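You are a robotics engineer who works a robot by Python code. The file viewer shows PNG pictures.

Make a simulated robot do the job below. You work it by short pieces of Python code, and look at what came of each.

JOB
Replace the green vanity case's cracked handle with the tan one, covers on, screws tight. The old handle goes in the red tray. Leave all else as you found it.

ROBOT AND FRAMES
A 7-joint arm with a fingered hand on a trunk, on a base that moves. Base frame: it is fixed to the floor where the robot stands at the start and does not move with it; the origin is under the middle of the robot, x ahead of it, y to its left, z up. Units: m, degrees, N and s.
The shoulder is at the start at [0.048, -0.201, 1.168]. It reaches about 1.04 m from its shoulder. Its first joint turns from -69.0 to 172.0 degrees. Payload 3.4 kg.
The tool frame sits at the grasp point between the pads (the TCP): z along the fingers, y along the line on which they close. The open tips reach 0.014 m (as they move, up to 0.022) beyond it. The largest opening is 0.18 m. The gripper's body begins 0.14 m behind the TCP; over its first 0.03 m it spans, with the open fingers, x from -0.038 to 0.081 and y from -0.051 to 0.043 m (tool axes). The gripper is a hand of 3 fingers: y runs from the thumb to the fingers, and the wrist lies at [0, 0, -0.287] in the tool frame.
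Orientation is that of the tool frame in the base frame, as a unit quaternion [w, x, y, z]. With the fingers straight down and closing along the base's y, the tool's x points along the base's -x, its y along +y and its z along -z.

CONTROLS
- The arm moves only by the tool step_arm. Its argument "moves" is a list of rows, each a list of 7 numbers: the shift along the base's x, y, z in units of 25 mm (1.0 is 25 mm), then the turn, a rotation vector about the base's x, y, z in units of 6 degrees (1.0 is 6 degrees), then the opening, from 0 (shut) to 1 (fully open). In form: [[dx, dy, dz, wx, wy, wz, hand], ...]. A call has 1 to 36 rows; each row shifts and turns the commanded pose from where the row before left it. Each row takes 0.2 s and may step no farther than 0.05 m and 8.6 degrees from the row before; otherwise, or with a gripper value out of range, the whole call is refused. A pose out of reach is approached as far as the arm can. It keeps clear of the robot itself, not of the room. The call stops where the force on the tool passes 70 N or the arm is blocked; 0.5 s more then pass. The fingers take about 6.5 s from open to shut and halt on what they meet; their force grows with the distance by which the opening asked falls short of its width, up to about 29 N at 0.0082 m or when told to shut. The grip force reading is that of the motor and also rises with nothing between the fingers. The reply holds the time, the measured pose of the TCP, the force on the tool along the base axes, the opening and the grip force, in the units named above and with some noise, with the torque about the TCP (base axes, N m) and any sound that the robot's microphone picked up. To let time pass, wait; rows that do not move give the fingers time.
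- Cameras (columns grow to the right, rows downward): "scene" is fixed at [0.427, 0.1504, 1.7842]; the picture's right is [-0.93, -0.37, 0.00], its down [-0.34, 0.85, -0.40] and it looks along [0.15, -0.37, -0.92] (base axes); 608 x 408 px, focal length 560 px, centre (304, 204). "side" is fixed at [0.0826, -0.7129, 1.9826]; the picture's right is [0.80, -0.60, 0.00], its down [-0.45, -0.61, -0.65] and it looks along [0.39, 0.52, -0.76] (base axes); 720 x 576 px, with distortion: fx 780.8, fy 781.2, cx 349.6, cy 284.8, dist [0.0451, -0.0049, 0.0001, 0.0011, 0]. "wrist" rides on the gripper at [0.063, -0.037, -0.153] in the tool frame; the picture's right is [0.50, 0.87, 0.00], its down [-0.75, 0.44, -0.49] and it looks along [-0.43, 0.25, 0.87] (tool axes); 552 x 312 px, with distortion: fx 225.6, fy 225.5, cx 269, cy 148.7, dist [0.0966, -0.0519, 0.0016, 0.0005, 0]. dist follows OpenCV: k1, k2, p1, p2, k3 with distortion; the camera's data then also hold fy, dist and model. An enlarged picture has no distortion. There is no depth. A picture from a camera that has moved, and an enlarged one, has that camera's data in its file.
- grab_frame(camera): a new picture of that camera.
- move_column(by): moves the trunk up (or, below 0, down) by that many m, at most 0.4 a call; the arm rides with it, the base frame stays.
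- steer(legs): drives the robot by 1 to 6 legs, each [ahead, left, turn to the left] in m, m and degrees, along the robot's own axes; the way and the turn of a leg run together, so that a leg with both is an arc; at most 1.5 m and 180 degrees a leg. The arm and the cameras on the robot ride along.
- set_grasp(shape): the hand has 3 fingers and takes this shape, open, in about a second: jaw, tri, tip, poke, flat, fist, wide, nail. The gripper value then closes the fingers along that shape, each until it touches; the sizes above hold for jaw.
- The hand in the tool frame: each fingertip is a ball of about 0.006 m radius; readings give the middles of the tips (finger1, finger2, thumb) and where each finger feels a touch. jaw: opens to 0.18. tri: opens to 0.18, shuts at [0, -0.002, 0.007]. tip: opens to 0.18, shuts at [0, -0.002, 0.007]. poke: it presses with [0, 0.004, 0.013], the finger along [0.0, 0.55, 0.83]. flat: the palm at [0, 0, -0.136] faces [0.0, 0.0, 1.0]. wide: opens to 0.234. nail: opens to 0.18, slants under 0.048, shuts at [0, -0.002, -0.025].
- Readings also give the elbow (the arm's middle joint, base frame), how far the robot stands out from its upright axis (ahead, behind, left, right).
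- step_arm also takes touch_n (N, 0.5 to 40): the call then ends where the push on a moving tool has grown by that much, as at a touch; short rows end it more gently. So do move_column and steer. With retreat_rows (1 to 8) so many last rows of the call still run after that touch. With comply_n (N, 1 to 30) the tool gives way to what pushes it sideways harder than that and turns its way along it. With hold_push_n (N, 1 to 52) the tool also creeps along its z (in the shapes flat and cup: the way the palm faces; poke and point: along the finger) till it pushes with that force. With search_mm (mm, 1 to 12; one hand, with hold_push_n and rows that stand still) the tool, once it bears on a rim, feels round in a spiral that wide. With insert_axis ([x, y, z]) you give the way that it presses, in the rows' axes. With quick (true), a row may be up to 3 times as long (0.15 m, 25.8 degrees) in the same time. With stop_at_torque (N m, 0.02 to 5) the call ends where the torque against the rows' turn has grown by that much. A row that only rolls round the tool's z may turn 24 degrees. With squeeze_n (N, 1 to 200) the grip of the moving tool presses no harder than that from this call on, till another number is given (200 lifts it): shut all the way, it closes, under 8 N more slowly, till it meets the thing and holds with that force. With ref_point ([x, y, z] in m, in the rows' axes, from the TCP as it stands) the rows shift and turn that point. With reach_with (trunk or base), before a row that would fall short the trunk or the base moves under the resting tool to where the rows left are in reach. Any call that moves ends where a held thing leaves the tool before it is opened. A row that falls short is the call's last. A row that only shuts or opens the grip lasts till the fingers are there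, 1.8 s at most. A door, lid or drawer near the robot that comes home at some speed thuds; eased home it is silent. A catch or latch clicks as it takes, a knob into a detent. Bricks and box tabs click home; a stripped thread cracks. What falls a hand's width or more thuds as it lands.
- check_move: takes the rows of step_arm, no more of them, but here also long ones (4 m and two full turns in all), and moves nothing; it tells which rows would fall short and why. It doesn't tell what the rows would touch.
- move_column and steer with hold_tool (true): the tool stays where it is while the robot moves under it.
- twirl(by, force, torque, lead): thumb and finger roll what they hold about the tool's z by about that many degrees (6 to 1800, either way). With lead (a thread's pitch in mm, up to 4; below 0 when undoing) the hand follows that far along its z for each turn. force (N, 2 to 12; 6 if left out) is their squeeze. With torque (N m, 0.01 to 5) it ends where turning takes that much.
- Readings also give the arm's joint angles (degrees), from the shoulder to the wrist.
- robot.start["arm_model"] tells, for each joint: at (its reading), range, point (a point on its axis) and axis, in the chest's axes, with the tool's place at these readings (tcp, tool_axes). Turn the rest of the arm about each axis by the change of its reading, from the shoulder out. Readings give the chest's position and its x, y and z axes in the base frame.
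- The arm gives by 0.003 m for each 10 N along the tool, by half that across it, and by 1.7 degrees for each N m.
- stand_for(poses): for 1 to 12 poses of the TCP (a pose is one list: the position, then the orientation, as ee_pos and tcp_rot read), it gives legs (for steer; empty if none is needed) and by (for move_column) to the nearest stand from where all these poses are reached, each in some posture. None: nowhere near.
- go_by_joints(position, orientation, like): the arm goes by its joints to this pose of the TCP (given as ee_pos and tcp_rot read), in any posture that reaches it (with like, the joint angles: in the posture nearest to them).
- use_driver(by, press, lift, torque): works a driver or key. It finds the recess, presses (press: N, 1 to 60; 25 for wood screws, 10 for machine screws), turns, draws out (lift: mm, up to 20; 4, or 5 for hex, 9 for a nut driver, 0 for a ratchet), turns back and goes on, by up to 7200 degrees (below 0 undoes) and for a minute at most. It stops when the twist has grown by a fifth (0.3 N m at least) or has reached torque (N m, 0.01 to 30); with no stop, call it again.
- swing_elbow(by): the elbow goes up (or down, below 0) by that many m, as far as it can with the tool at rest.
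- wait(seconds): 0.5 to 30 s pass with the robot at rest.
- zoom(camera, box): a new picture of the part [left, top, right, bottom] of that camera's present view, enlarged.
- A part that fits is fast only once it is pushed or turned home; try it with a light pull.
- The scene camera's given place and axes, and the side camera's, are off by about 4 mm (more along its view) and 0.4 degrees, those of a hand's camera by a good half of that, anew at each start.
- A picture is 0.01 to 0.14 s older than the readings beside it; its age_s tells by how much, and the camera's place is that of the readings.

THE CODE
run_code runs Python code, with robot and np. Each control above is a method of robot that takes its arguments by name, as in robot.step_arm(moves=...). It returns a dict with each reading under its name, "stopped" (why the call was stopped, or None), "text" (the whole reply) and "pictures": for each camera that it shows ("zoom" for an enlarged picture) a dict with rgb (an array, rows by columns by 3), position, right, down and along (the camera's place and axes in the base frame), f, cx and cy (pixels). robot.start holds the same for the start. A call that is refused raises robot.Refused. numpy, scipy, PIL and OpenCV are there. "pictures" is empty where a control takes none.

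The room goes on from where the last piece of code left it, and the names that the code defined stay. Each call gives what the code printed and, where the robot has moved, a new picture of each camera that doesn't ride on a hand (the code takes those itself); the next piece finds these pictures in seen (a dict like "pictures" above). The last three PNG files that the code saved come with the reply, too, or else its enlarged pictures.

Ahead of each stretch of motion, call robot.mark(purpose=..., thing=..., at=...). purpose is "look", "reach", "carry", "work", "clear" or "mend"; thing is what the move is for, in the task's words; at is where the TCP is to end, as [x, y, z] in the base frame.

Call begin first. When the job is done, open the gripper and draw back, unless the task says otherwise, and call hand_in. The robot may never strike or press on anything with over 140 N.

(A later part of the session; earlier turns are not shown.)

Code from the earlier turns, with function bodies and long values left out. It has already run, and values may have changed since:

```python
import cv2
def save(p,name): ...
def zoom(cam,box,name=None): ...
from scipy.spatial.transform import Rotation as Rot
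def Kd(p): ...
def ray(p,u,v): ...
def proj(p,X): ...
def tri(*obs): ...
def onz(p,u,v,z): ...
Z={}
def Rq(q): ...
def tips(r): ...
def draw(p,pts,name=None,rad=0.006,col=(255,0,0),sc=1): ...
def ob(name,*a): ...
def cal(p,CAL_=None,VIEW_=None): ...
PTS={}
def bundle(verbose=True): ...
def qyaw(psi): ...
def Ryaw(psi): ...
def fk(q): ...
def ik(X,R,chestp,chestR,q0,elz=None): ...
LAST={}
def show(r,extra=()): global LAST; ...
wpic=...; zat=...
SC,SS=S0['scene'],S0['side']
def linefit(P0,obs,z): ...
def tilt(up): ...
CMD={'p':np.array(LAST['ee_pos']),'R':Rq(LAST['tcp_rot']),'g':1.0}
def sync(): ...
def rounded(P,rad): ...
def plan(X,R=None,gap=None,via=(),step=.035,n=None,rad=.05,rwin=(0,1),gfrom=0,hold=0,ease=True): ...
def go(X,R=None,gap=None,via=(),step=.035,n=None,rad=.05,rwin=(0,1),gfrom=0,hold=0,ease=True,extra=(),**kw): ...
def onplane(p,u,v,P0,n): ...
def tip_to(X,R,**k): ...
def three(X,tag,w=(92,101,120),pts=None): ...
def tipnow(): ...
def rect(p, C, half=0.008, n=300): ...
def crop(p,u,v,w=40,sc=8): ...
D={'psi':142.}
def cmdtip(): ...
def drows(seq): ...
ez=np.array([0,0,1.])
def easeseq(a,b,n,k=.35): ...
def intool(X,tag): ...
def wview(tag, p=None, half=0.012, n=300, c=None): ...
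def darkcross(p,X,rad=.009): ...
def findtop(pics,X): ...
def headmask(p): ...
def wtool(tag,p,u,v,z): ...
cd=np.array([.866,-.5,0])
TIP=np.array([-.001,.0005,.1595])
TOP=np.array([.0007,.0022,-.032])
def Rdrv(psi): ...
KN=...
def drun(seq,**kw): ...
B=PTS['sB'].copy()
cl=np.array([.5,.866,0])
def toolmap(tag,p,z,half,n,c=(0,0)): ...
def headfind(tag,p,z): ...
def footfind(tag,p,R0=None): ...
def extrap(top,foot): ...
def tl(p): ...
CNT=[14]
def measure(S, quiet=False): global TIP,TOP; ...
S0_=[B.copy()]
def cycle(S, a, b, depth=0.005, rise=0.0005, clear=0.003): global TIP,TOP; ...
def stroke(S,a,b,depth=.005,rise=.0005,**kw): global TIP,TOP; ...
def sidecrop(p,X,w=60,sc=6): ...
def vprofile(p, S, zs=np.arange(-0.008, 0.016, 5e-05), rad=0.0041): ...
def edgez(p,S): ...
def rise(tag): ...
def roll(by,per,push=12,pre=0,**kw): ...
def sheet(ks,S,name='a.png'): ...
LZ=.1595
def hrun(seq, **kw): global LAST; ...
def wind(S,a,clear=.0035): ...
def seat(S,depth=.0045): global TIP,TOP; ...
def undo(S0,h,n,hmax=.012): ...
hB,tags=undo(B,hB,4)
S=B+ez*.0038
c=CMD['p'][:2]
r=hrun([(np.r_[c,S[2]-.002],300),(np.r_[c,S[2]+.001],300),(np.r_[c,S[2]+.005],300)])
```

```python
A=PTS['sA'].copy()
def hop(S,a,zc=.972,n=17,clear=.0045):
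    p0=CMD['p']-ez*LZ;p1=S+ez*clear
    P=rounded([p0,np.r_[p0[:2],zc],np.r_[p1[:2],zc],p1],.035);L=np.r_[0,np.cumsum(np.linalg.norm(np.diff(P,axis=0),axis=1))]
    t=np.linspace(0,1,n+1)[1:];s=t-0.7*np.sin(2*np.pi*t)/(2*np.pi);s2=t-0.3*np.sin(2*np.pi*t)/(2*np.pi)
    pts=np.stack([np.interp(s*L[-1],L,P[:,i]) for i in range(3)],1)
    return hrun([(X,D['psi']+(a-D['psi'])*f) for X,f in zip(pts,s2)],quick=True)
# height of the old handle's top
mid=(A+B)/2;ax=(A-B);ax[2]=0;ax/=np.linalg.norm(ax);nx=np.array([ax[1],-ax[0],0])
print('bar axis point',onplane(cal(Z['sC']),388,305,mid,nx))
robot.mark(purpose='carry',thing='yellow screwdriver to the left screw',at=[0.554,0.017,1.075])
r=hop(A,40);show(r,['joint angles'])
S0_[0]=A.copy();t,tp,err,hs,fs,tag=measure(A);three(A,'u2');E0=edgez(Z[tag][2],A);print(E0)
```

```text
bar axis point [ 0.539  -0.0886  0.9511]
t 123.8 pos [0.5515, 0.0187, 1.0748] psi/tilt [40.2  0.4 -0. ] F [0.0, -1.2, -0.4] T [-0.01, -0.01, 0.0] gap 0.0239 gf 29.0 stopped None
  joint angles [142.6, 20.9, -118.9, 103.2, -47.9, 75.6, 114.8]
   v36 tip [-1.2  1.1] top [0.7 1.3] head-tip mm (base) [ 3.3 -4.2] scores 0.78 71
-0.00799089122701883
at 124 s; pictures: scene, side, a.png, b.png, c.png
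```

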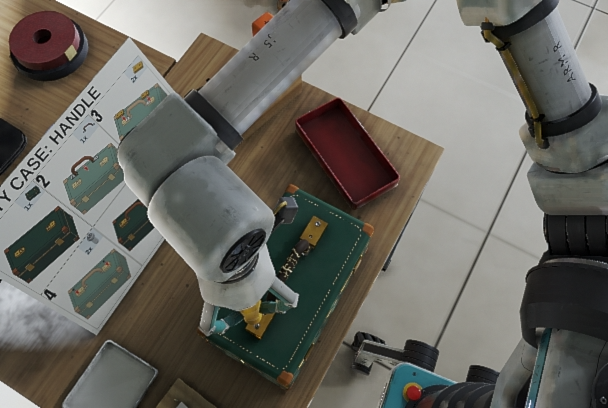

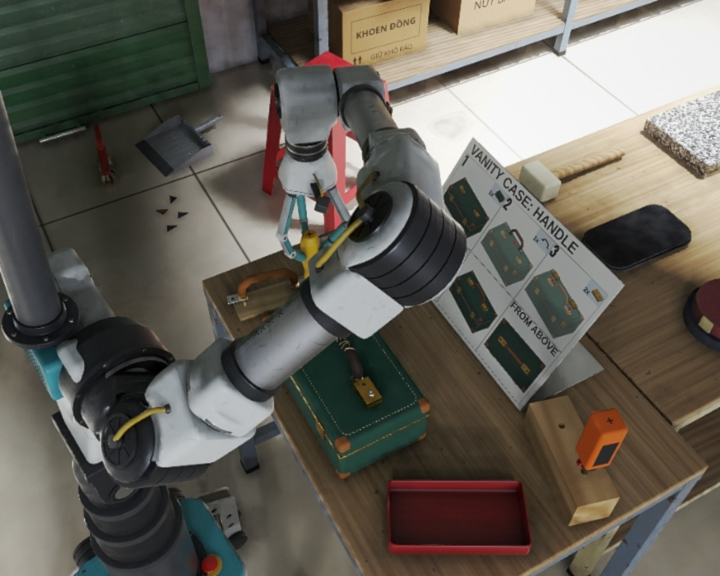

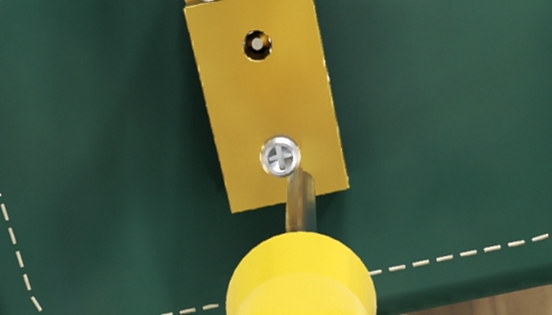

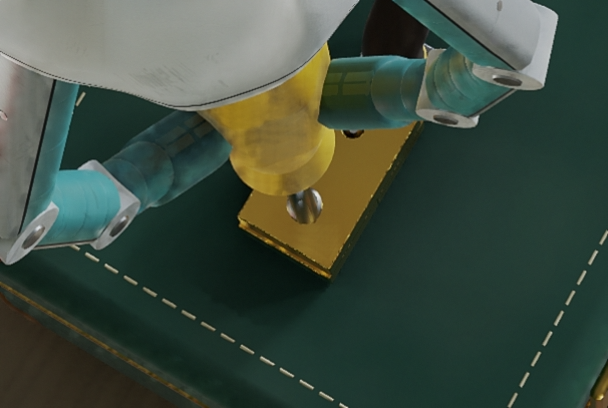

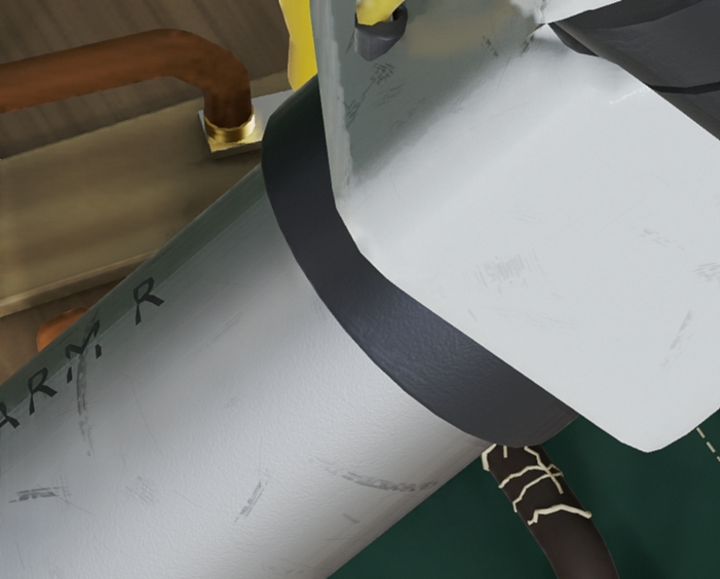

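```python
CMD['p']=CMD['p']+[-.002,.0015,0]
FIX=np.array([-.3,-.15])
def hrun(seq,**kw):
    global LAST,FIX
    rows=[];p,ps0=CMD['p'],D['psi']
    for X,ps in seq:
        p2=np.array(X)+ez*LZ;rows.append([float(x) for x in np.r_[(p2-p)/.025,FIX/6,(ps-ps0)/6,0]]);p,ps0=p2,ps;FIX=np.zeros(2)
    r=robot.step_arm(moves=rows,**kw);LAST=r;CMD.update(p=p,R=Ryaw(ps0));D['psi']=ps0
    ex={k:v for k,v in r.items() if k not in KN}
    if ex or r['stopped']: show(r);print(ex)
    assert r['stopped'] is None
    return r
def seat(S,depth=.0045):
    global TIP,TOP
    t,tp,err,hs,fs,tag=measure(S)
    assert hs>.55 and fs>30 and np.linalg.norm(err)<.007
    TIP,TOP=t,tp;e=CMD['p'][:2]+err[:2]-np.cross(np.radians(np.r_[FIX,0]),-ez*LZ)[:2];a=D['psi']
    seq=[(np.r_[e,S[2]+.0015],a),(np.r_[e,S[2]-.0015],a),(np.r_[e,S[2]-depth],a)]
    if np.linalg.norm(err)>.003: seq.insert(0,(np.r_[e,S[2]+.003],a))
    if np.linalg.norm(e-S[:2])>.001: seq.append((np.r_[S[:2],S[2]-depth],a))
    r=hrun(seq);print('   seated F',r['contact_force']);return tag
def pinfind(tag,z):
    # dark ring of the cover's pin hole in the wrist picture, tool frame
    p=tl(Z[tag][0]);c=intool(PIN[0],tag);im,Xt=toolmap('tool',p,z,.009,181,c=c[:2]);g=im.astype(np.float32)
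    m=np.clip((g[...,0]-g[...,2])/np.median((g[...,0]-g[...,2])[50:130,50:130]),0,1)
    yy,xx=np.mgrid[-45:46,-45:46];rr=np.hypot(xx,yy)/10;a=(rr>2.2)&(rr<3.1);b=(rr>3.4)&(rr<4.4)
    sc=cv2.GaussianBlur(cv2.filter2D(m,-1,(b/b.sum()-a/a.sum()).astype(np.float32),borderType=cv2.BORDER_REPLICATE),(0,0),1.5)
    sc[:45]=sc[-45:]=0;sc[:,:45]=sc[:,-45:]=0;i,j=np.unravel_index(sc.argmax(),sc.shape);return Xt[i,j],float(sc.max())
def wrise(tag):
    z=intool(PIN[0],tag)[2];hp,s1=pinfind(tag,z);zs=intool(S0_[0],tag)[2];h,s2=headfind('tool',tl(Z[tag][0]),zs)
    d=(h-hp)-(intool(S0_[0],tag)-intool(PIN[0],tag));return round(-(d@cd)*(zs+.153)/.073*1e3,2),round(d@cl*1e3,2),round(s1,2)
PIN=[PTS['hB']];S0_[0]=B
print([wrise(k) for k in ['v19','v24','v26','v28','v30','v32','v34']])
PIN=[PTS['hA']];S0_[0]=A;print(wrise('v36'));E0=edgez(Z['sC'],A);print(E0)
robot.mark(purpose='work',thing='undo the left screw',at=[0.554,0.017,1.07])
seat(A);r=roll(30,6,pre=2);t1=measure(A)[-1];r=roll(240,18);t2=measure(A)[-1];print(wrise(t1),wrise(t2),rise(t2),LAST['joint angles'])
sheet(['v36',t1,t2],A)
```

```text
[(np.float64(-20.62), np.float64(3.49), 0.01), (np.float64(13.46), np.float64(-3.97), 0.06), (np.float64(13.66), np.float64(-5.24), 0.01), (np.float64(19.75), np.float64(-4.52), 0.02), (np.float64(-20.48), np.float64(1.1), 0.01), (np.float64(21.64), np.float64(-5.07), 0.04), (np.float64(27.88), np.float64(3.79), 0.1)]
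(np.float64(-3.46), np.float64(0.1), 0.54)
-0.0009322804420788602
   v37 tip [-1.2  1.1] top [0.7 1.3] head-tip mm (base) [ 3.3 -4.2] scores 0.78 70
   seated F [-0.5, 1.1, 7.6]
t 127.3 pos [0.5545, 0.017, 1.0672] psi/tilt [69.6  0.1 -0.2] F [-0.2, -0.4, 10.7] T [0.0, -0.01, 0.0] gap 0.0244 gf 29.2 stopped None
    {}
   v38 tip [ 0.5 -0.2] top [-0.3  2. ] head-tip mm (base) [ 0.  -0.6] scores 0.74 66
t 130.7 pos [0.554, 0.0169, 1.0677] psi/tilt [-50.3   0.2   0.2] F [0.5, -0.6, 11.1] T [-0.06, -0.02, 0.01] gap 0.0245 gf 29.1 stopped None
    {}
   v39 tip [-1.8 -0.4] top [0.4 2.1] head-tip mm (base) [-0.2 -0.1] scores 0.82 62
(np.float64(-2.67), np.float64(0.24), 0.55) (np.float64(-1.59), np.float64(-0.4), 0.52) 0.00045980373384274845 [107.9, 22.9, -77.3, 101.1, -74.6, 104.6, -138.3]
at 131 s; pictures: scene, side, a.png
```

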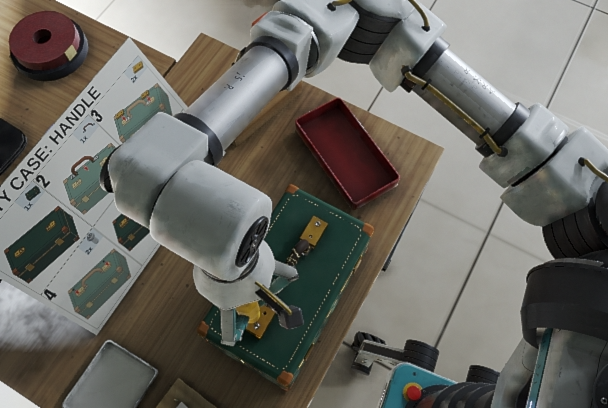

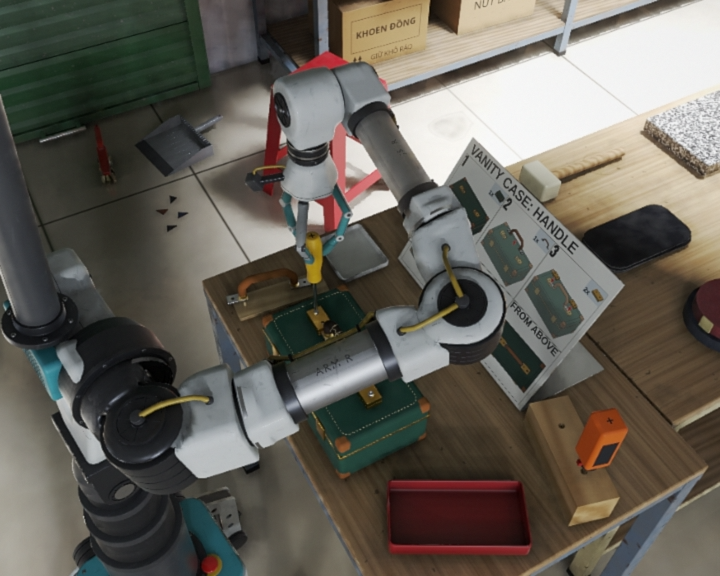

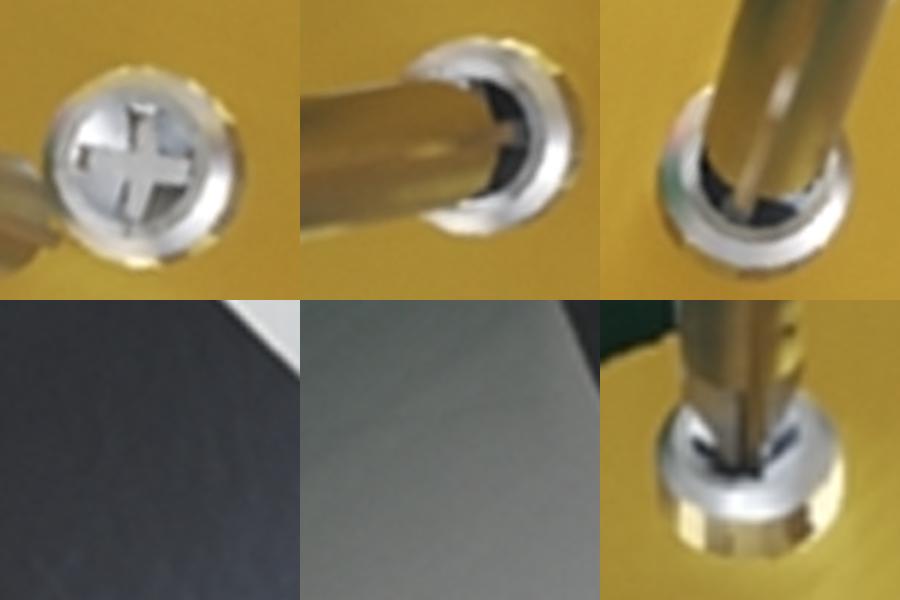

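```python
def undo(S0,h,n,a=40):
    tags=[]
    for i in range(n):
        S=S0+ez*h;wind(S,a);t0=seat(S);r=roll(270,18,pre=1);t1=measure(S,quiet=True)[-1];tags+=[t1]
        h2=rise(t1);print('rise mm',round(h2*1e3,2));d=h2-h
        if abs(d)<.002: h=h2
        if r['stopped'] or not .0003<d<.0008: break
    return h,tags
hA,tags=undo(A,.00046,7)
sheet(tags,A+ez*.002)
```

```text
v40 tip [-0.8  1. ] top [0.6 1.5] head-tip mm (base) [ 0.2 -1. ] scores 0.77 70
   seated F [0.4, 0.5, 6.9]
t 138.9 pos [0.5547, 0.0169, 1.0686] psi/tilt [-50.4   0.7   0.4] F [-0.4, -1.0, 10.6] T [-0.04, -0.01, -0.03] gap 0.0245 gf 29.1 stopped None
    {}
rise mm 0.95
   v42 tip [-0.7 -0.2] top [0.4 2.2] head-tip mm (base) [-1.1 -1.1] scores 0.79 70
   seated F [-0.4, 1.2, 9.2]
t 147.3 pos [0.5544, 0.0159, 1.0686] psi/tilt [-50.4   0.4   0.5] F [0.0, -0.1, 11.6] T [0.02, -0.02, 0.01] gap 0.0243 gf 28.8 stopped None
    {}
rise mm 1.54
   v44 tip [-0.6 -0.4] top [0.4 2.3] head-tip mm (base) [-1.5  1.2] scores 0.75 69
   seated F [0.1, -0.3, 4.7]
t 155.4 pos [0.5546, 0.0165, 1.0691] psi/tilt [-50.3   0.3   0.4] F [-0.1, -0.1, 11.4] T [-0.04, 0.0, -0.01] gap 0.0242 gf 28.8 stopped None
    {}
rise mm 2.09
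   v46 tip [-0.3  0.2] top [0.3 2. ] head-tip mm (base) [-1.3  0.5] scores 0.78 76
   seated F [-0.1, 1.0, 6.7]
t 163.7 pos [0.5543, 0.0167, 1.0693] psi/tilt [-50.3   0.2   0.6] F [1.0, 0.1, 10.9] T [0.0, -0.02, -0.03] gap 0.0243 gf 29.5 stopped None
    {}
rise mm 2.57
   v48 tip [-0.3  0.2] top [0.3 2. ] head-tip mm (base) [-1.3 -0.2] scores 0.79 69
   seated F [0.1, -0.9, 6.5]
t 172.0 pos [0.5553, 0.0172, 1.0699] psi/tilt [-50.3   0.2   0.2] F [0.0, -1.0, 11.0] T [-0.05, -0.04, -0.01] gap 0.0241 gf 28.7 stopped None
    {}
rise mm 3.17
   v50 tip [-0.7  0.8] top [0.4 1.5] head-tip mm (base) [ 0.1 -1.9] scores 0.77 71
   seated F [1.1, -0.6, 6.3]
t 180.4 pos [0.5544, 0.02, 1.0702] psi/tilt [-50.3   0.4   0.3] F [-0.2, -0.8, 10.7] T [0.01, -0.04, -0.02] gap 0.0241 gf 29.1 stopped None
    {}
rise mm 3.43
at 180 s; pictures: scene, side, a.png
```

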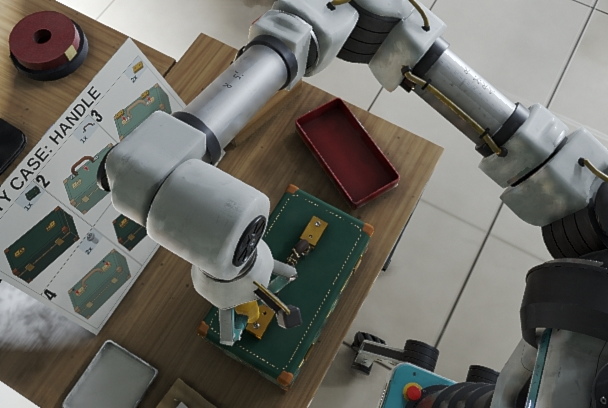

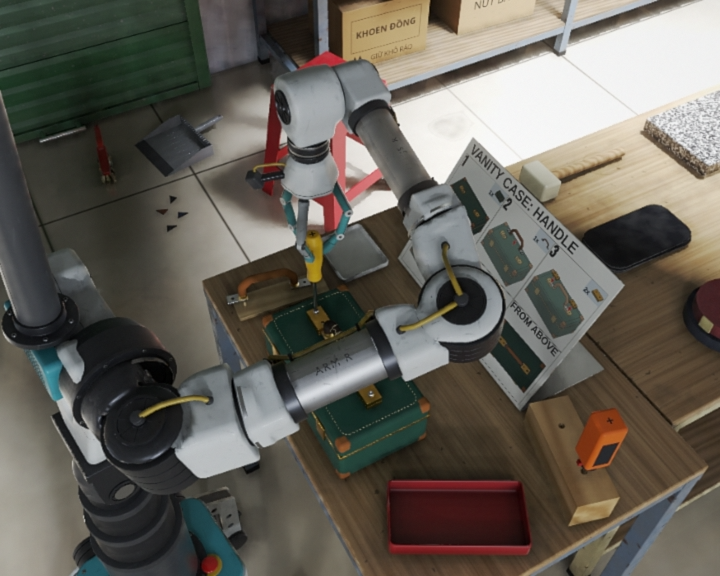

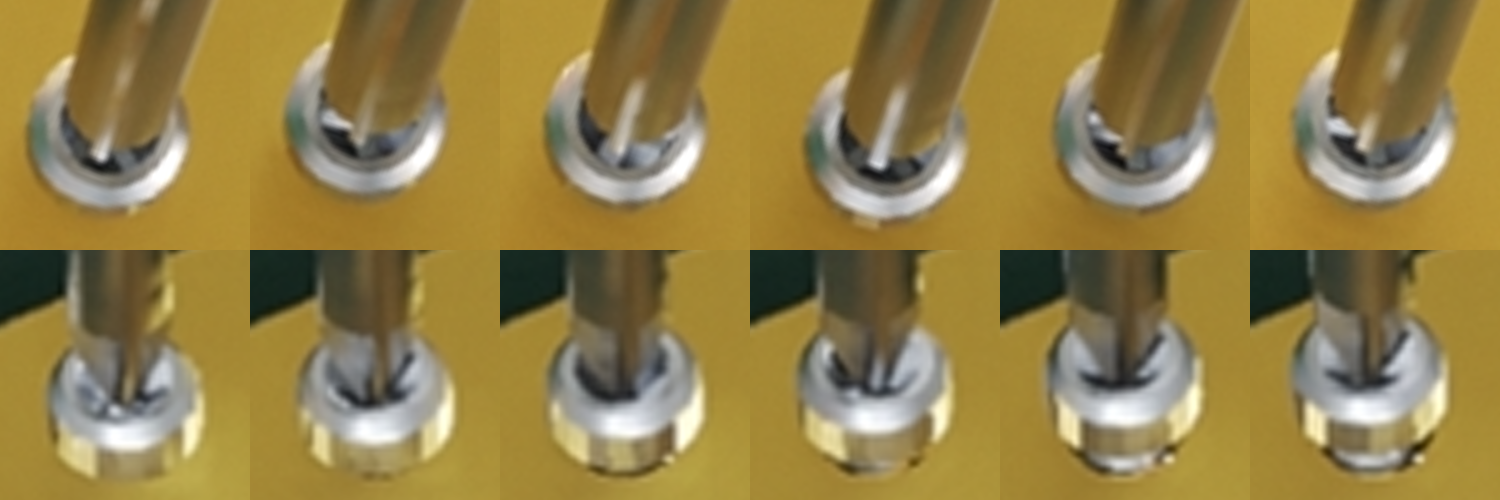

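```python
def wind(S,a,clear=.0035):
    c=CMD['p'][:2];p0=D['psi'];H=np.r_[c,S[2]+clear];n=int(np.ceil(abs(p0-a)/23.9))
    r=hrun([(np.r_[c,S[2]-.001],p0),(H,p0)]+[(H,p0+(a-p0)*(i+1)/n) for i in range(n)])
    CMD['p'][:2]+=.5*(np.array(r['ee_pos'])[:2]-CMD['p'][:2]);return r
hA,tags2=undo(A,.0036,1)
sheet(tags[-3:]+['v%d'%(CNT[0]-1)]+tags2,A+ez*.002)
```

```text
v52 tip [-0.7  0.3] top [0.5 1.8] head-tip mm (base) [-0.3 -1.3] scores 0.81 72
   seated F [0.3, -0.2, 4.2]
t 188.3 pos [0.5536, 0.0176, 1.0702] psi/tilt [-50.4   0.2   0.4] F [-0.7, 0.3, 10.9] T [-0.03, 0.04, 0.02] gap 0.024 gf 29.0 stopped None
    {}
rise mm 3.5
at 188 s; pictures: scene, side, a.png
```

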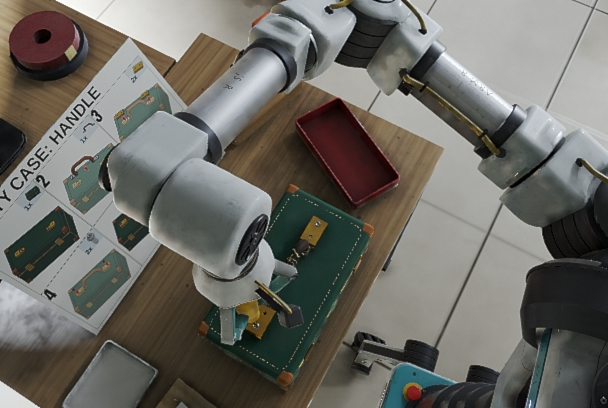

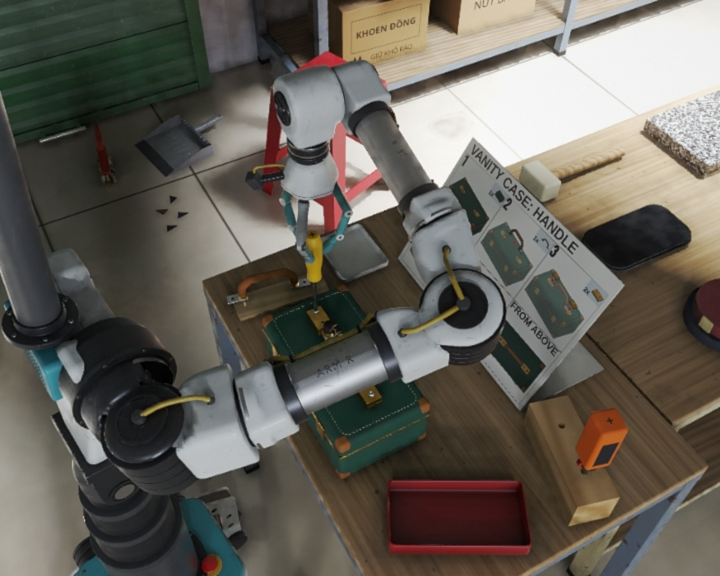

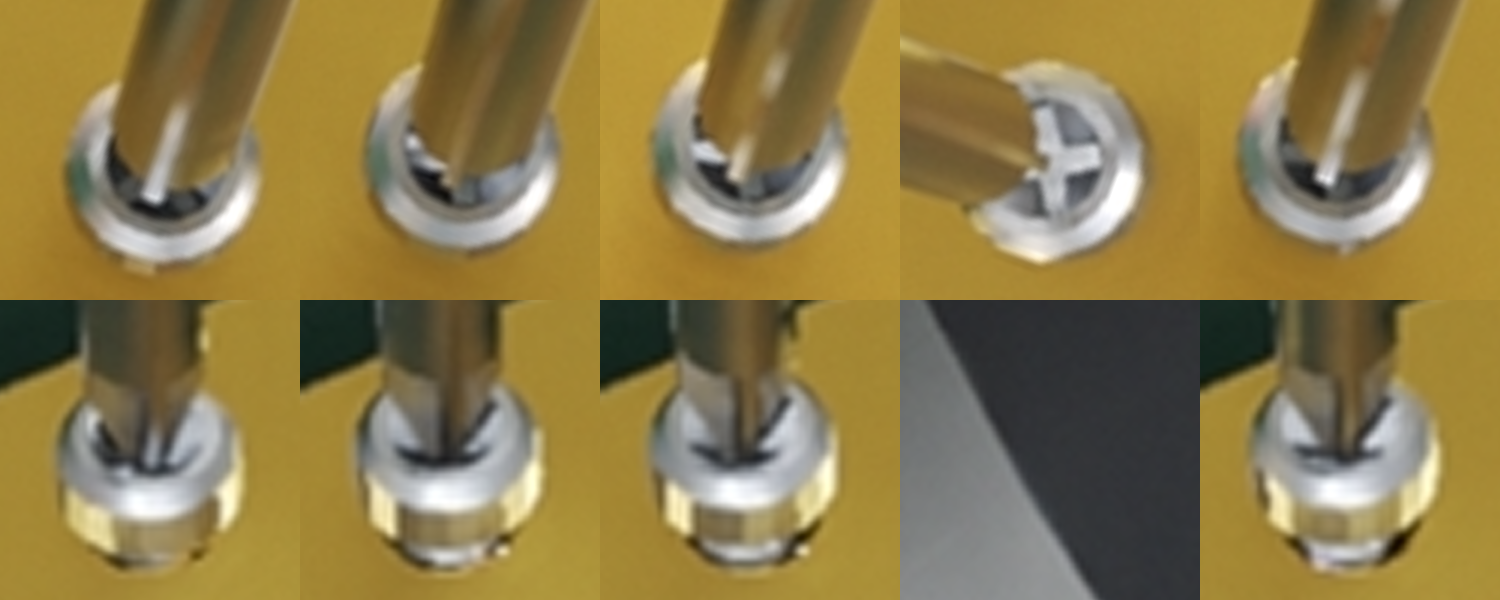

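```python
robot.mark(purpose='carry',thing='yellow screwdriver back to its block',at=[0.768,-0.383,0.946])
YH=PTS['Yh'].copy();p0=CMD['p'].copy()
r=go(YH+ez*(LZ+.015),Ryaw(126.5),via=[np.r_[p0[:2],1.15],np.r_[YH[:2],1.13]],rad=.06,step=.04,rwin=(.03,.92),ease=False,n=27)
t,tp,err,hs,fs,tag=measure(YH);TIP=t
three(YH,'u3',pts=[YH,tipnow()]);print(tipnow()-YH)
```

```text
Traceback (most recent call last):
  File "code52", line 4, in <module>
    r=go(YH+ez*(LZ+.015),Ryaw(126.5),via=[np.r_[p0[:2],1.15],np.r_[YH[:2],1.13]],rad=.06,step=.04,rwin=(.03,.92),ease=False,n=27)
  File "code19", line 38, in go
    assert c.startswith('every row'),c
           ~~~~~~~~~~~~^^^^^^^^^^^^^
AssertionError: would fall short: row 5, 6, 7, 8, 9, 10, 11, 12, 13, 14, 15, 16, 17, 18, 19, 20, 21, 22, 23, 24, 25 (row 5: joint 6, 7 at its end (1 is at the shoulder); short by 0.009 m and 3.0 degrees; another posture of the arm reaches the last pose; with reach_with the robot looks for a place from which the rows are in reach)
fingertips at the last pose, as now bent (base frame): [[0.77, -0.399, 1.018], [0.753, -0.376, 1.017], [0.781, -0.373, 1.018]]
at 188 s; pictures: scene, side
```

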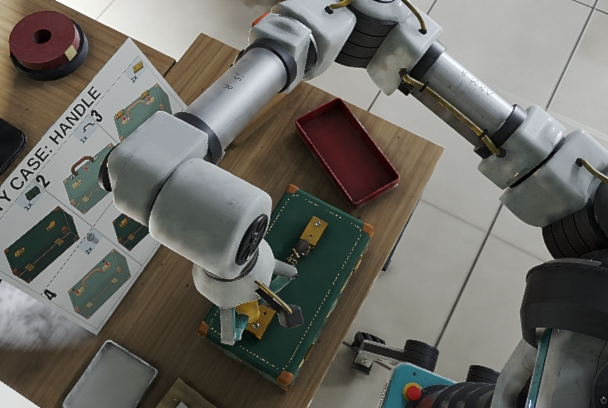

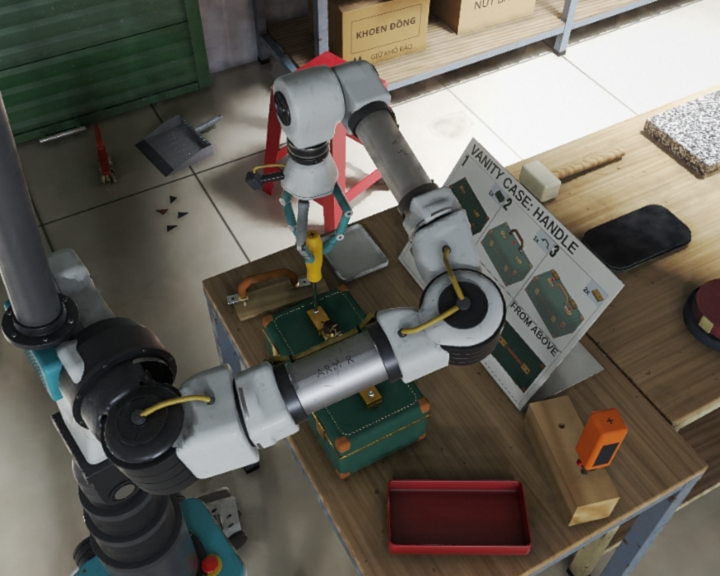

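```python
def yawof(R):
    a=(R*Ryaw(0).inv()).as_euler('zyx',degrees=True)[0];return (a+30)%360-30
def plan(X,R=None,gap=None,via=(),step=.035,n=None,rad=.05,rwin=(0,1),gfrom=0,hold=0,ease=True):
    R=CMD['R'] if R is None else R;g=CMD['g'] if gap is None else gap/.18
    P=rounded([CMD['p']]+[np.array(v,float) for v in via]+[np.array(X,float)],rad)
    L=np.r_[0,np.cumsum(np.linalg.norm(np.diff(P,axis=0),axis=1))]
    y0,y1=yawof(CMD['R']),yawof(R);t0=(CMD['R']*Ryaw(y0).inv()).as_rotvec();t1=(R*Ryaw(y1).inv()).as_rotvec()
    for N in range(n or 1,200):
        t=np.linspace(0,1,N+1);s=t-0.6*np.sin(2*np.pi*t)/(2*np.pi) if ease else t
        pts=np.stack([np.interp(s*L[-1],L,P[:,i]) for i in range(3)],1);a=np.clip((t-rwin[0])/(rwin[1]-rwin[0]),0,1)
        Rs=[Rot.from_rotvec(t0+(t1-t0)*f)*Ryaw(y0+(y1-y0)*f) for f in a]
        d=np.diff(pts,axis=0);w=np.degrees([(b*a_.inv()).as_rotvec() for a_,b in zip(Rs[:-1],Rs[1:])])
        if np.linalg.norm(d,axis=1).max()<=step+1e-9 and np.linalg.norm(w,axis=1).max()<=8.4: break
    rows=[[float(x) for x in np.r_[d[i]/.025,w[i]/6,g if t[i+1]>=gfrom else CMD['g']]] for i in range(N)]+[[0,0,0,0,0,0,float(g)]]*hold
    return rows,np.array(X,float),R,g
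r=go(YH+ez*(LZ+.015),Ryaw(126.5),via=[np.r_[p0[:2],1.15],np.r_[YH[:2],1.12]],rad=.06,step=.04,rwin=(.07,.93),n=26)
t,tp,err,hs,fs,tag=measure(YH);TIP=t
three(YH,'u3',pts=[YH,tipnow()]);print(tipnow()-YH)
```

```text
t 194.8 pos [0.7682, -0.3846, 1.0254] psi/tilt [126.3  -0.5  -0.3] F [-0.1, -0.9, -1.2] T [0.01, 0.0, -0.01] gap 0.0239 gf 29.7 stopped None
  * touch [[0.0122, 0.0079, 0.0067], [-0.0125, 0.007, 0.0061], [-0.0005, -0.012, 0.0065]]
  * joints allow a turn about the tool's z of [200.0, -140.0]
  rows 26 err mm [ 0.4 -1.2 -0.3] deg [-0.26 -0.51 -0.25]
   v54 tip [-0.4 -0. ] top [0.3 1.9] head-tip mm (base) [-8.8 -4. ] scores 0.1 20
[ 0.0016 -0.0016  0.0147]
at 195 s; pictures: scene, side, a.png, b.png, c.png
```

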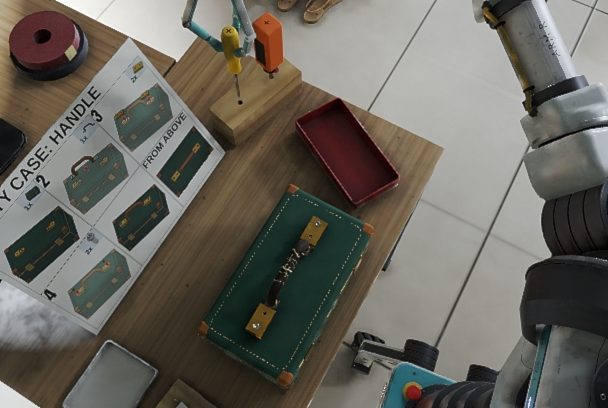

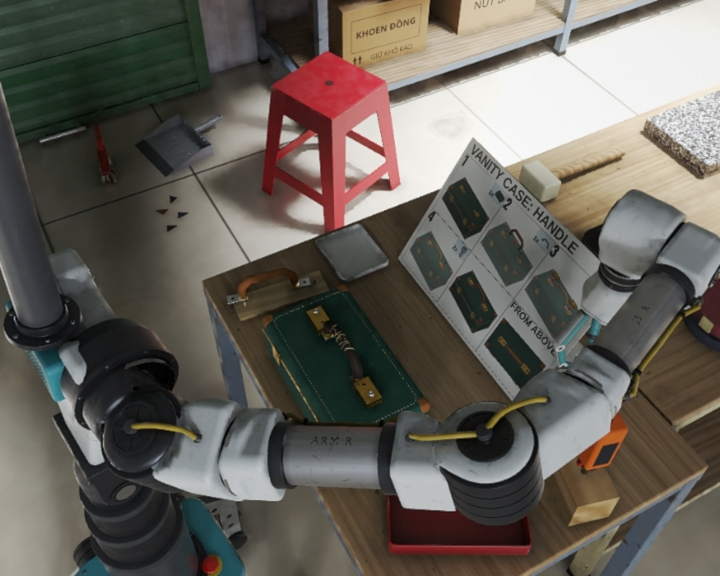

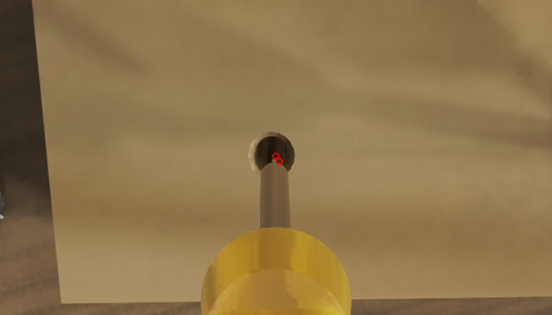

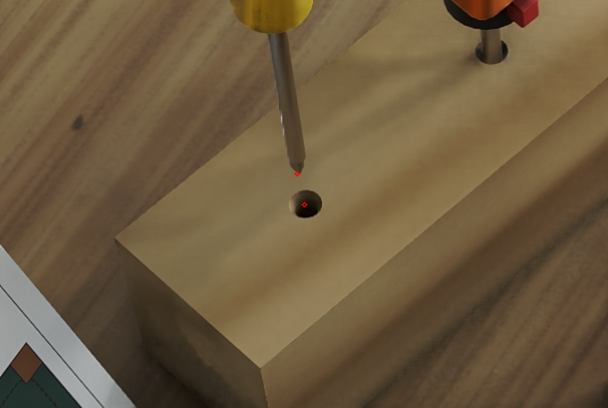

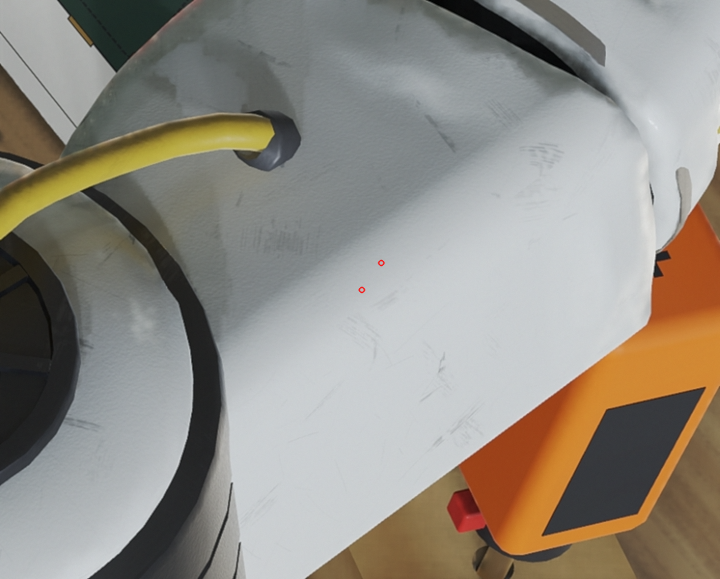

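```python
CMD['R']=Rot.from_rotvec(np.radians([-.25,-.25,0]))*CMD['R']
G2=np.r_[YH[:2]+[0,.001],.9475]
r=go(G2,Ryaw(126.5),n=8)
assert abs(r['contact_force'][2])<6 and r['stopped'] is None
robot.mark(purpose='clear',thing='yellow screwdriver',at=[0.768,-0.383,1.03])
r=go(G2,gap=.042,n=1,hold=1)
W=wpic('u4');Z['u4']=[zat(W,G2,200,'a.png')]
Z['sB2']=zat(SS,PTS['hB'],100,'b.png');Z['sA2']=zat(SS,PTS['hA'],100,'c.png')
def vline(p,u,v,X):
    o,r_=ray(cal(p),u,v);t=((X-o)[:2]@r_[:2])/(r_[:2]@r_[:2]);Q=o+t*r_;return round(Q[2],4),round(np.linalg.norm((Q-X)[:2]),4)
print('side B2',[vline(Z['sB'],383,v,PTS['B2']) for v in (431,450,456,473)])
print('w3 B1',[vline(Z['w3B'],*uv,PTS['B1']) for uv in [(298,111),(303,88),(308,63)]])
print('w0 B2',[vline(Z['w0C'],*uv,PTS['B2']) for uv in [(140,59),(136,45),(132,31)]])
```

```text
t 196.7 pos [0.7679, -0.3814, 0.9467] psi/tilt [126.3   0.1   0.2] F [0.6, 0.6, -0.2] T [-0.05, 0.01, -0.01] gap 0.0239 gf 29.0 stopped None
  * touch [[0.0123, 0.0082, 0.0059], [-0.0117, 0.007, 0.0058], [0.0002, -0.0115, 0.0066]]
  * joints allow a turn about the tool's z of [200.0, -140.0]
  rows 8 err mm [ 0.1  1.  -0.8] deg [ 0.15  0.05 -0.25]
t 198.0 pos [0.7681, -0.3814, 0.947] psi/tilt [126.3  -0.    0.3] F [0.0, 0.4, -0.2] T [-0.02, 0.01, -0.01] gap 0.0423 gf 0.1 stopped None
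  * mean force [0.01, -0.1, -0.4]
  * joints allow a turn about the tool's z of [200.0, -140.0]
  rows 2 err mm [ 0.3  1.  -0.5] deg [ 0.26 -0.   -0.25]
side B2 [(np.float64(0.9077), np.float64(0.0004)), (np.float64(0.8998), np.float64(0.0005)), (np.float64(0.8973), np.float64(0.0006)), (np.float64(0.8901), np.float64(0.0007))]
w3 B1 [(np.float64(0.9076), np.float64(0.0002)), (np.float64(0.8997), np.float64(0.0004)), (np.float64(0.8908), np.float64(0.0004))]
w0 B2 [(np.float64(0.9073), np.float64(0.0002)), (np.float64(0.8992), np.float64(0.0003)), (np.float64(0.8908), np.float64(0.0007))]
at 198 s; pictures: scene, side, a.png, b.png, c.png
```

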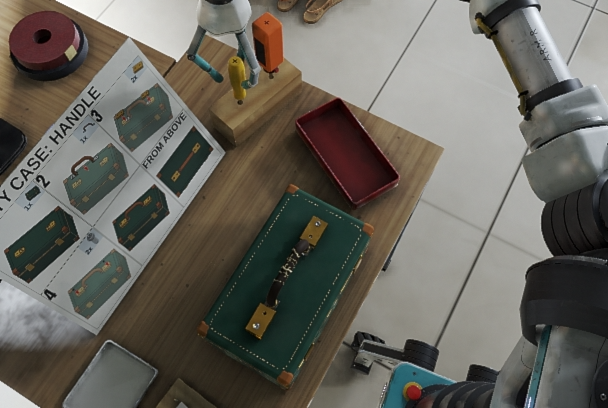

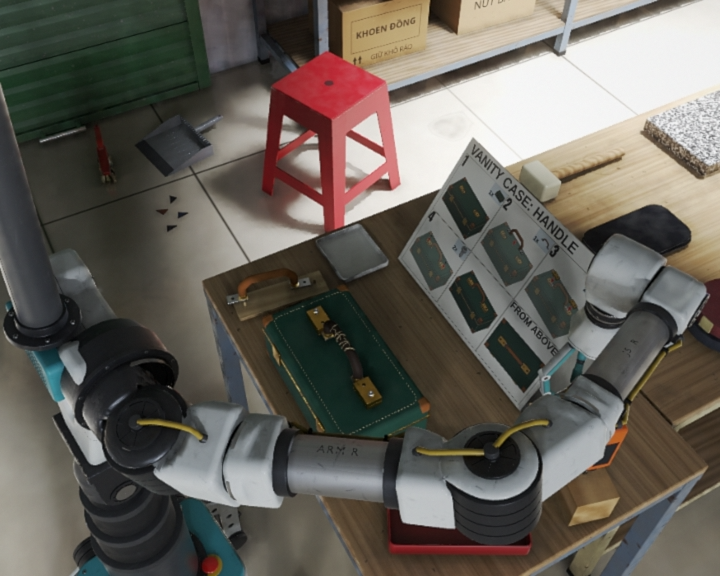

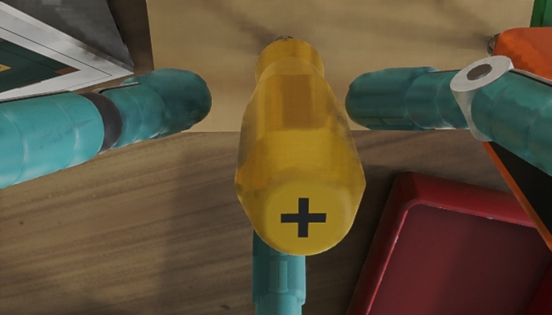

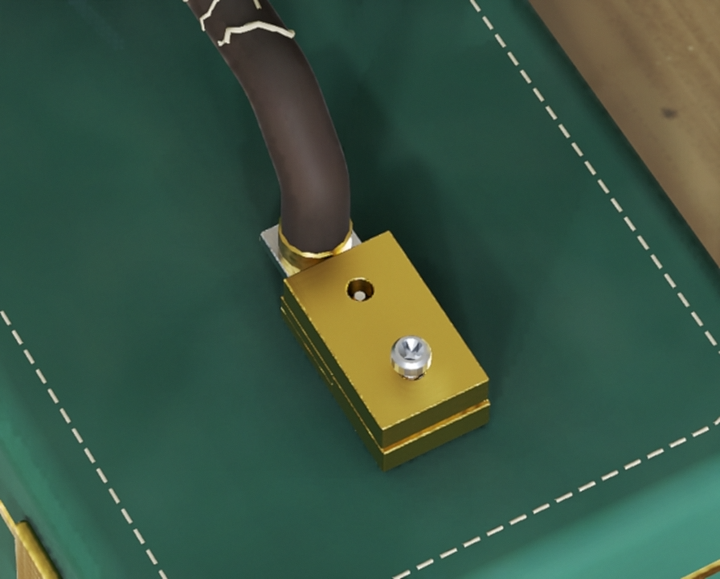

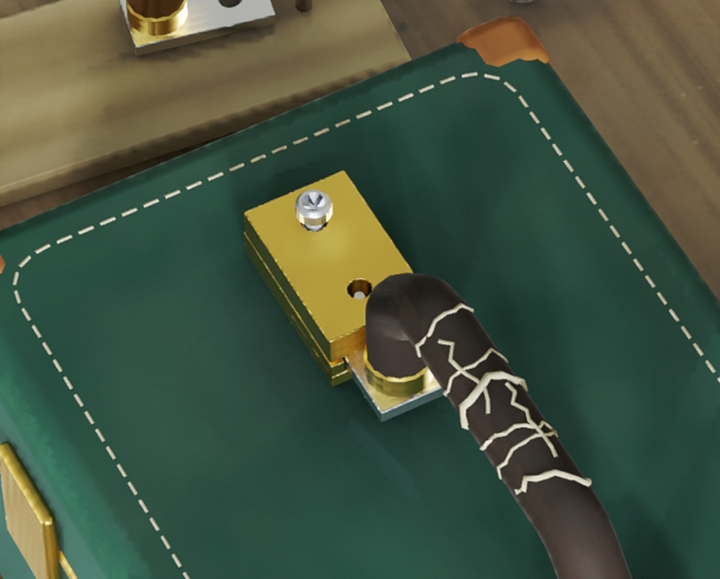

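```python
AZ=np.degrees(np.arctan2(ax[1],ax[0]));print(AZ)
ZC=.9077;ZL=.8905
endB=(PTS['B1']+PTS['B2'])/2;endA=(PTS['A1']+PTS['A2'])/2
GB=np.r_[(endB+ax*.017)[:2],ZC+.0045];GA=np.r_[(endA-ax*.017)[:2],ZC+.0045]
RB=Ryaw(AZ+30);RA=Ryaw(AZ+90)
robot.mark(purpose='reach',thing='right cover',at=[float(x) for x in GB])
r=go(GB+ez*.02,RB,gap=.046,via=[G2+ez*.12,GB+ez*.11],rad=.06,step=.04,rwin=(.25,.9),extra=['fingertips'])
three(GB,'u5',pts=list(tips(LAST))+[PTS[k] for k in ['B1','B2','B3','B4']],w=(130,101,120));
```

```text
81.93298122158087
t 203.2 pos [0.5281, -0.1721, 0.9314] psi/tilt [112.   -0.1   0.1] F [-0.1, 0.6, 0.8] T [0.04, 0.01, -0.03] gap 0.0461 gf 0.1 stopped None
  fingertips [[0.0247, 0.0147, 0.0071], [-0.0251, 0.0146, 0.0069], [0.0004, -0.0286, 0.0077]]
  * joints allow a turn about the tool's z of [130.0, -210.0]
  rows 20 err mm [ 1.  -0.7 -0.8] deg [ 0.09 -0.06  0.08]
at 203 s; pictures: scene, side, a.png, b.png, c.png
```

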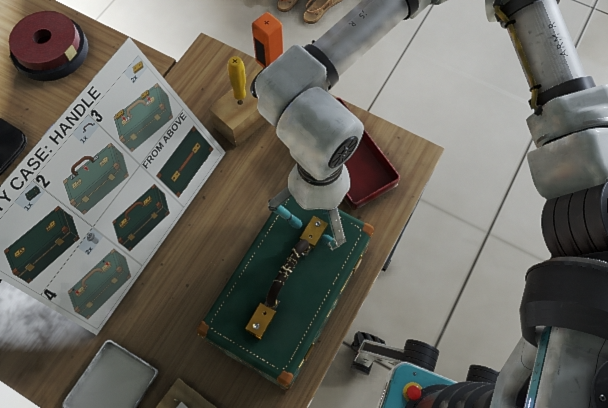

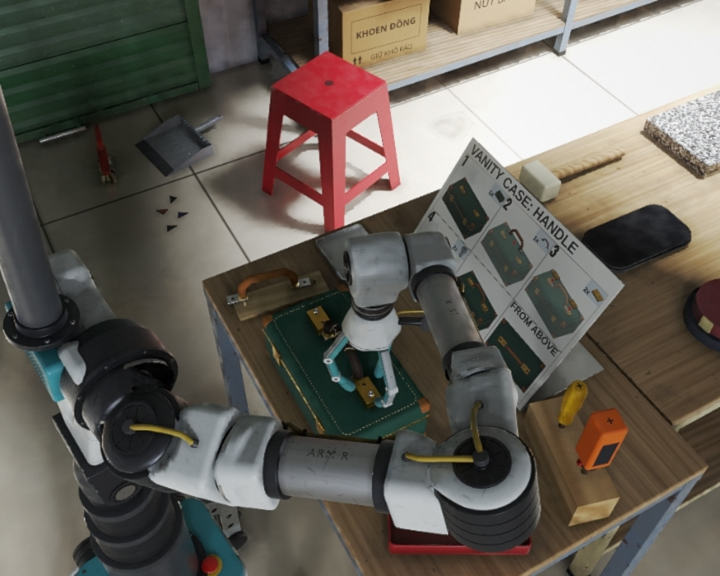

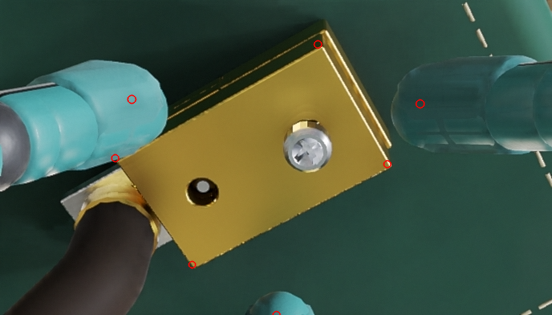

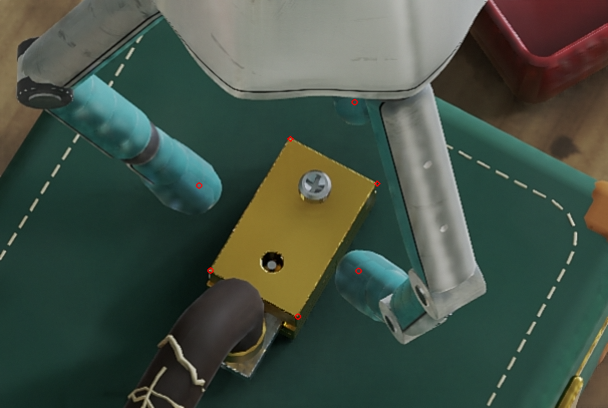

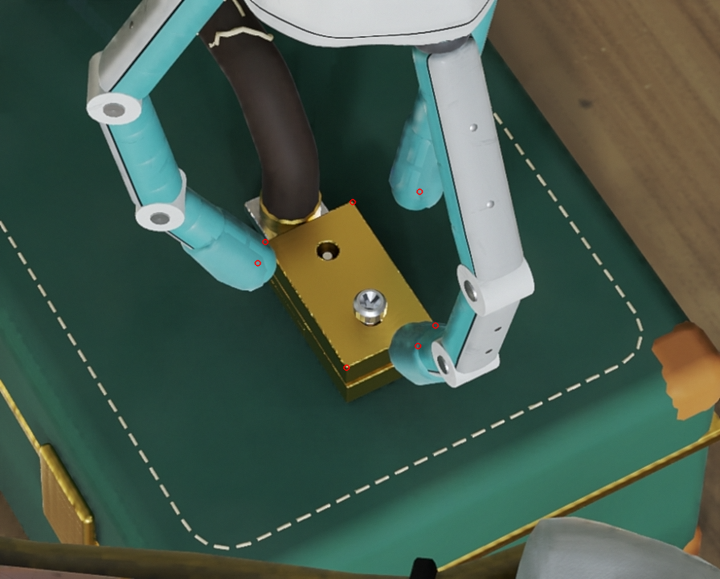

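```python
r=go(GB,RB,gap=.043,n=4)
r=go(GB,RB,gap=0,n=1,hold=2,squeeze_n=8,extra=['fingertips'])
three(GB,'u6',pts=list(tips(LAST))+[PTS[k] for k in ['B1','B2','B3','B4']],w=(130,101,120));
```

```text
t 204.4 pos [0.528, -0.1716, 0.9115] psi/tilt [112.   -0.1   0.1] F [0.0, 0.0, -0.3] T [0.02, 0.03, -0.03] gap 0.0418 gf 0.0 stopped None
  * joints allow a turn about the tool's z of [130.0, -210.0]
  rows 4 err mm [ 0.9 -0.2 -0.7] deg [ 0.09 -0.06  0.08]
t 205.8 pos [0.5281, -0.1713, 0.911] psi/tilt [112.   -0.1   0.1] F [0.4, -0.6, 0.6] T [0.02, -0.02, 0.02] gap 0.0317 gf 6.2 stopped None
  fingertips [[0.0178, 0.0107, 0.0077], [-0.0177, 0.0113, 0.0072], [0.0001, -0.0209, 0.0077]]
  * mean force [-0.01, -0.24, 0.12]
  * touch [[0.0152, 0.0093, 0.0073], [-0.0162, 0.0077, 0.0069], [-0.0027, -0.0176, 0.0067]]
  * joints allow a turn about the tool's z of [130.0, -210.0]
  rows 3 err mm [ 1.   0.1 -1.2] deg [ 0.09 -0.06  0.08]
at 206 s; pictures: scene, side, a.png, b.png, c.png
```

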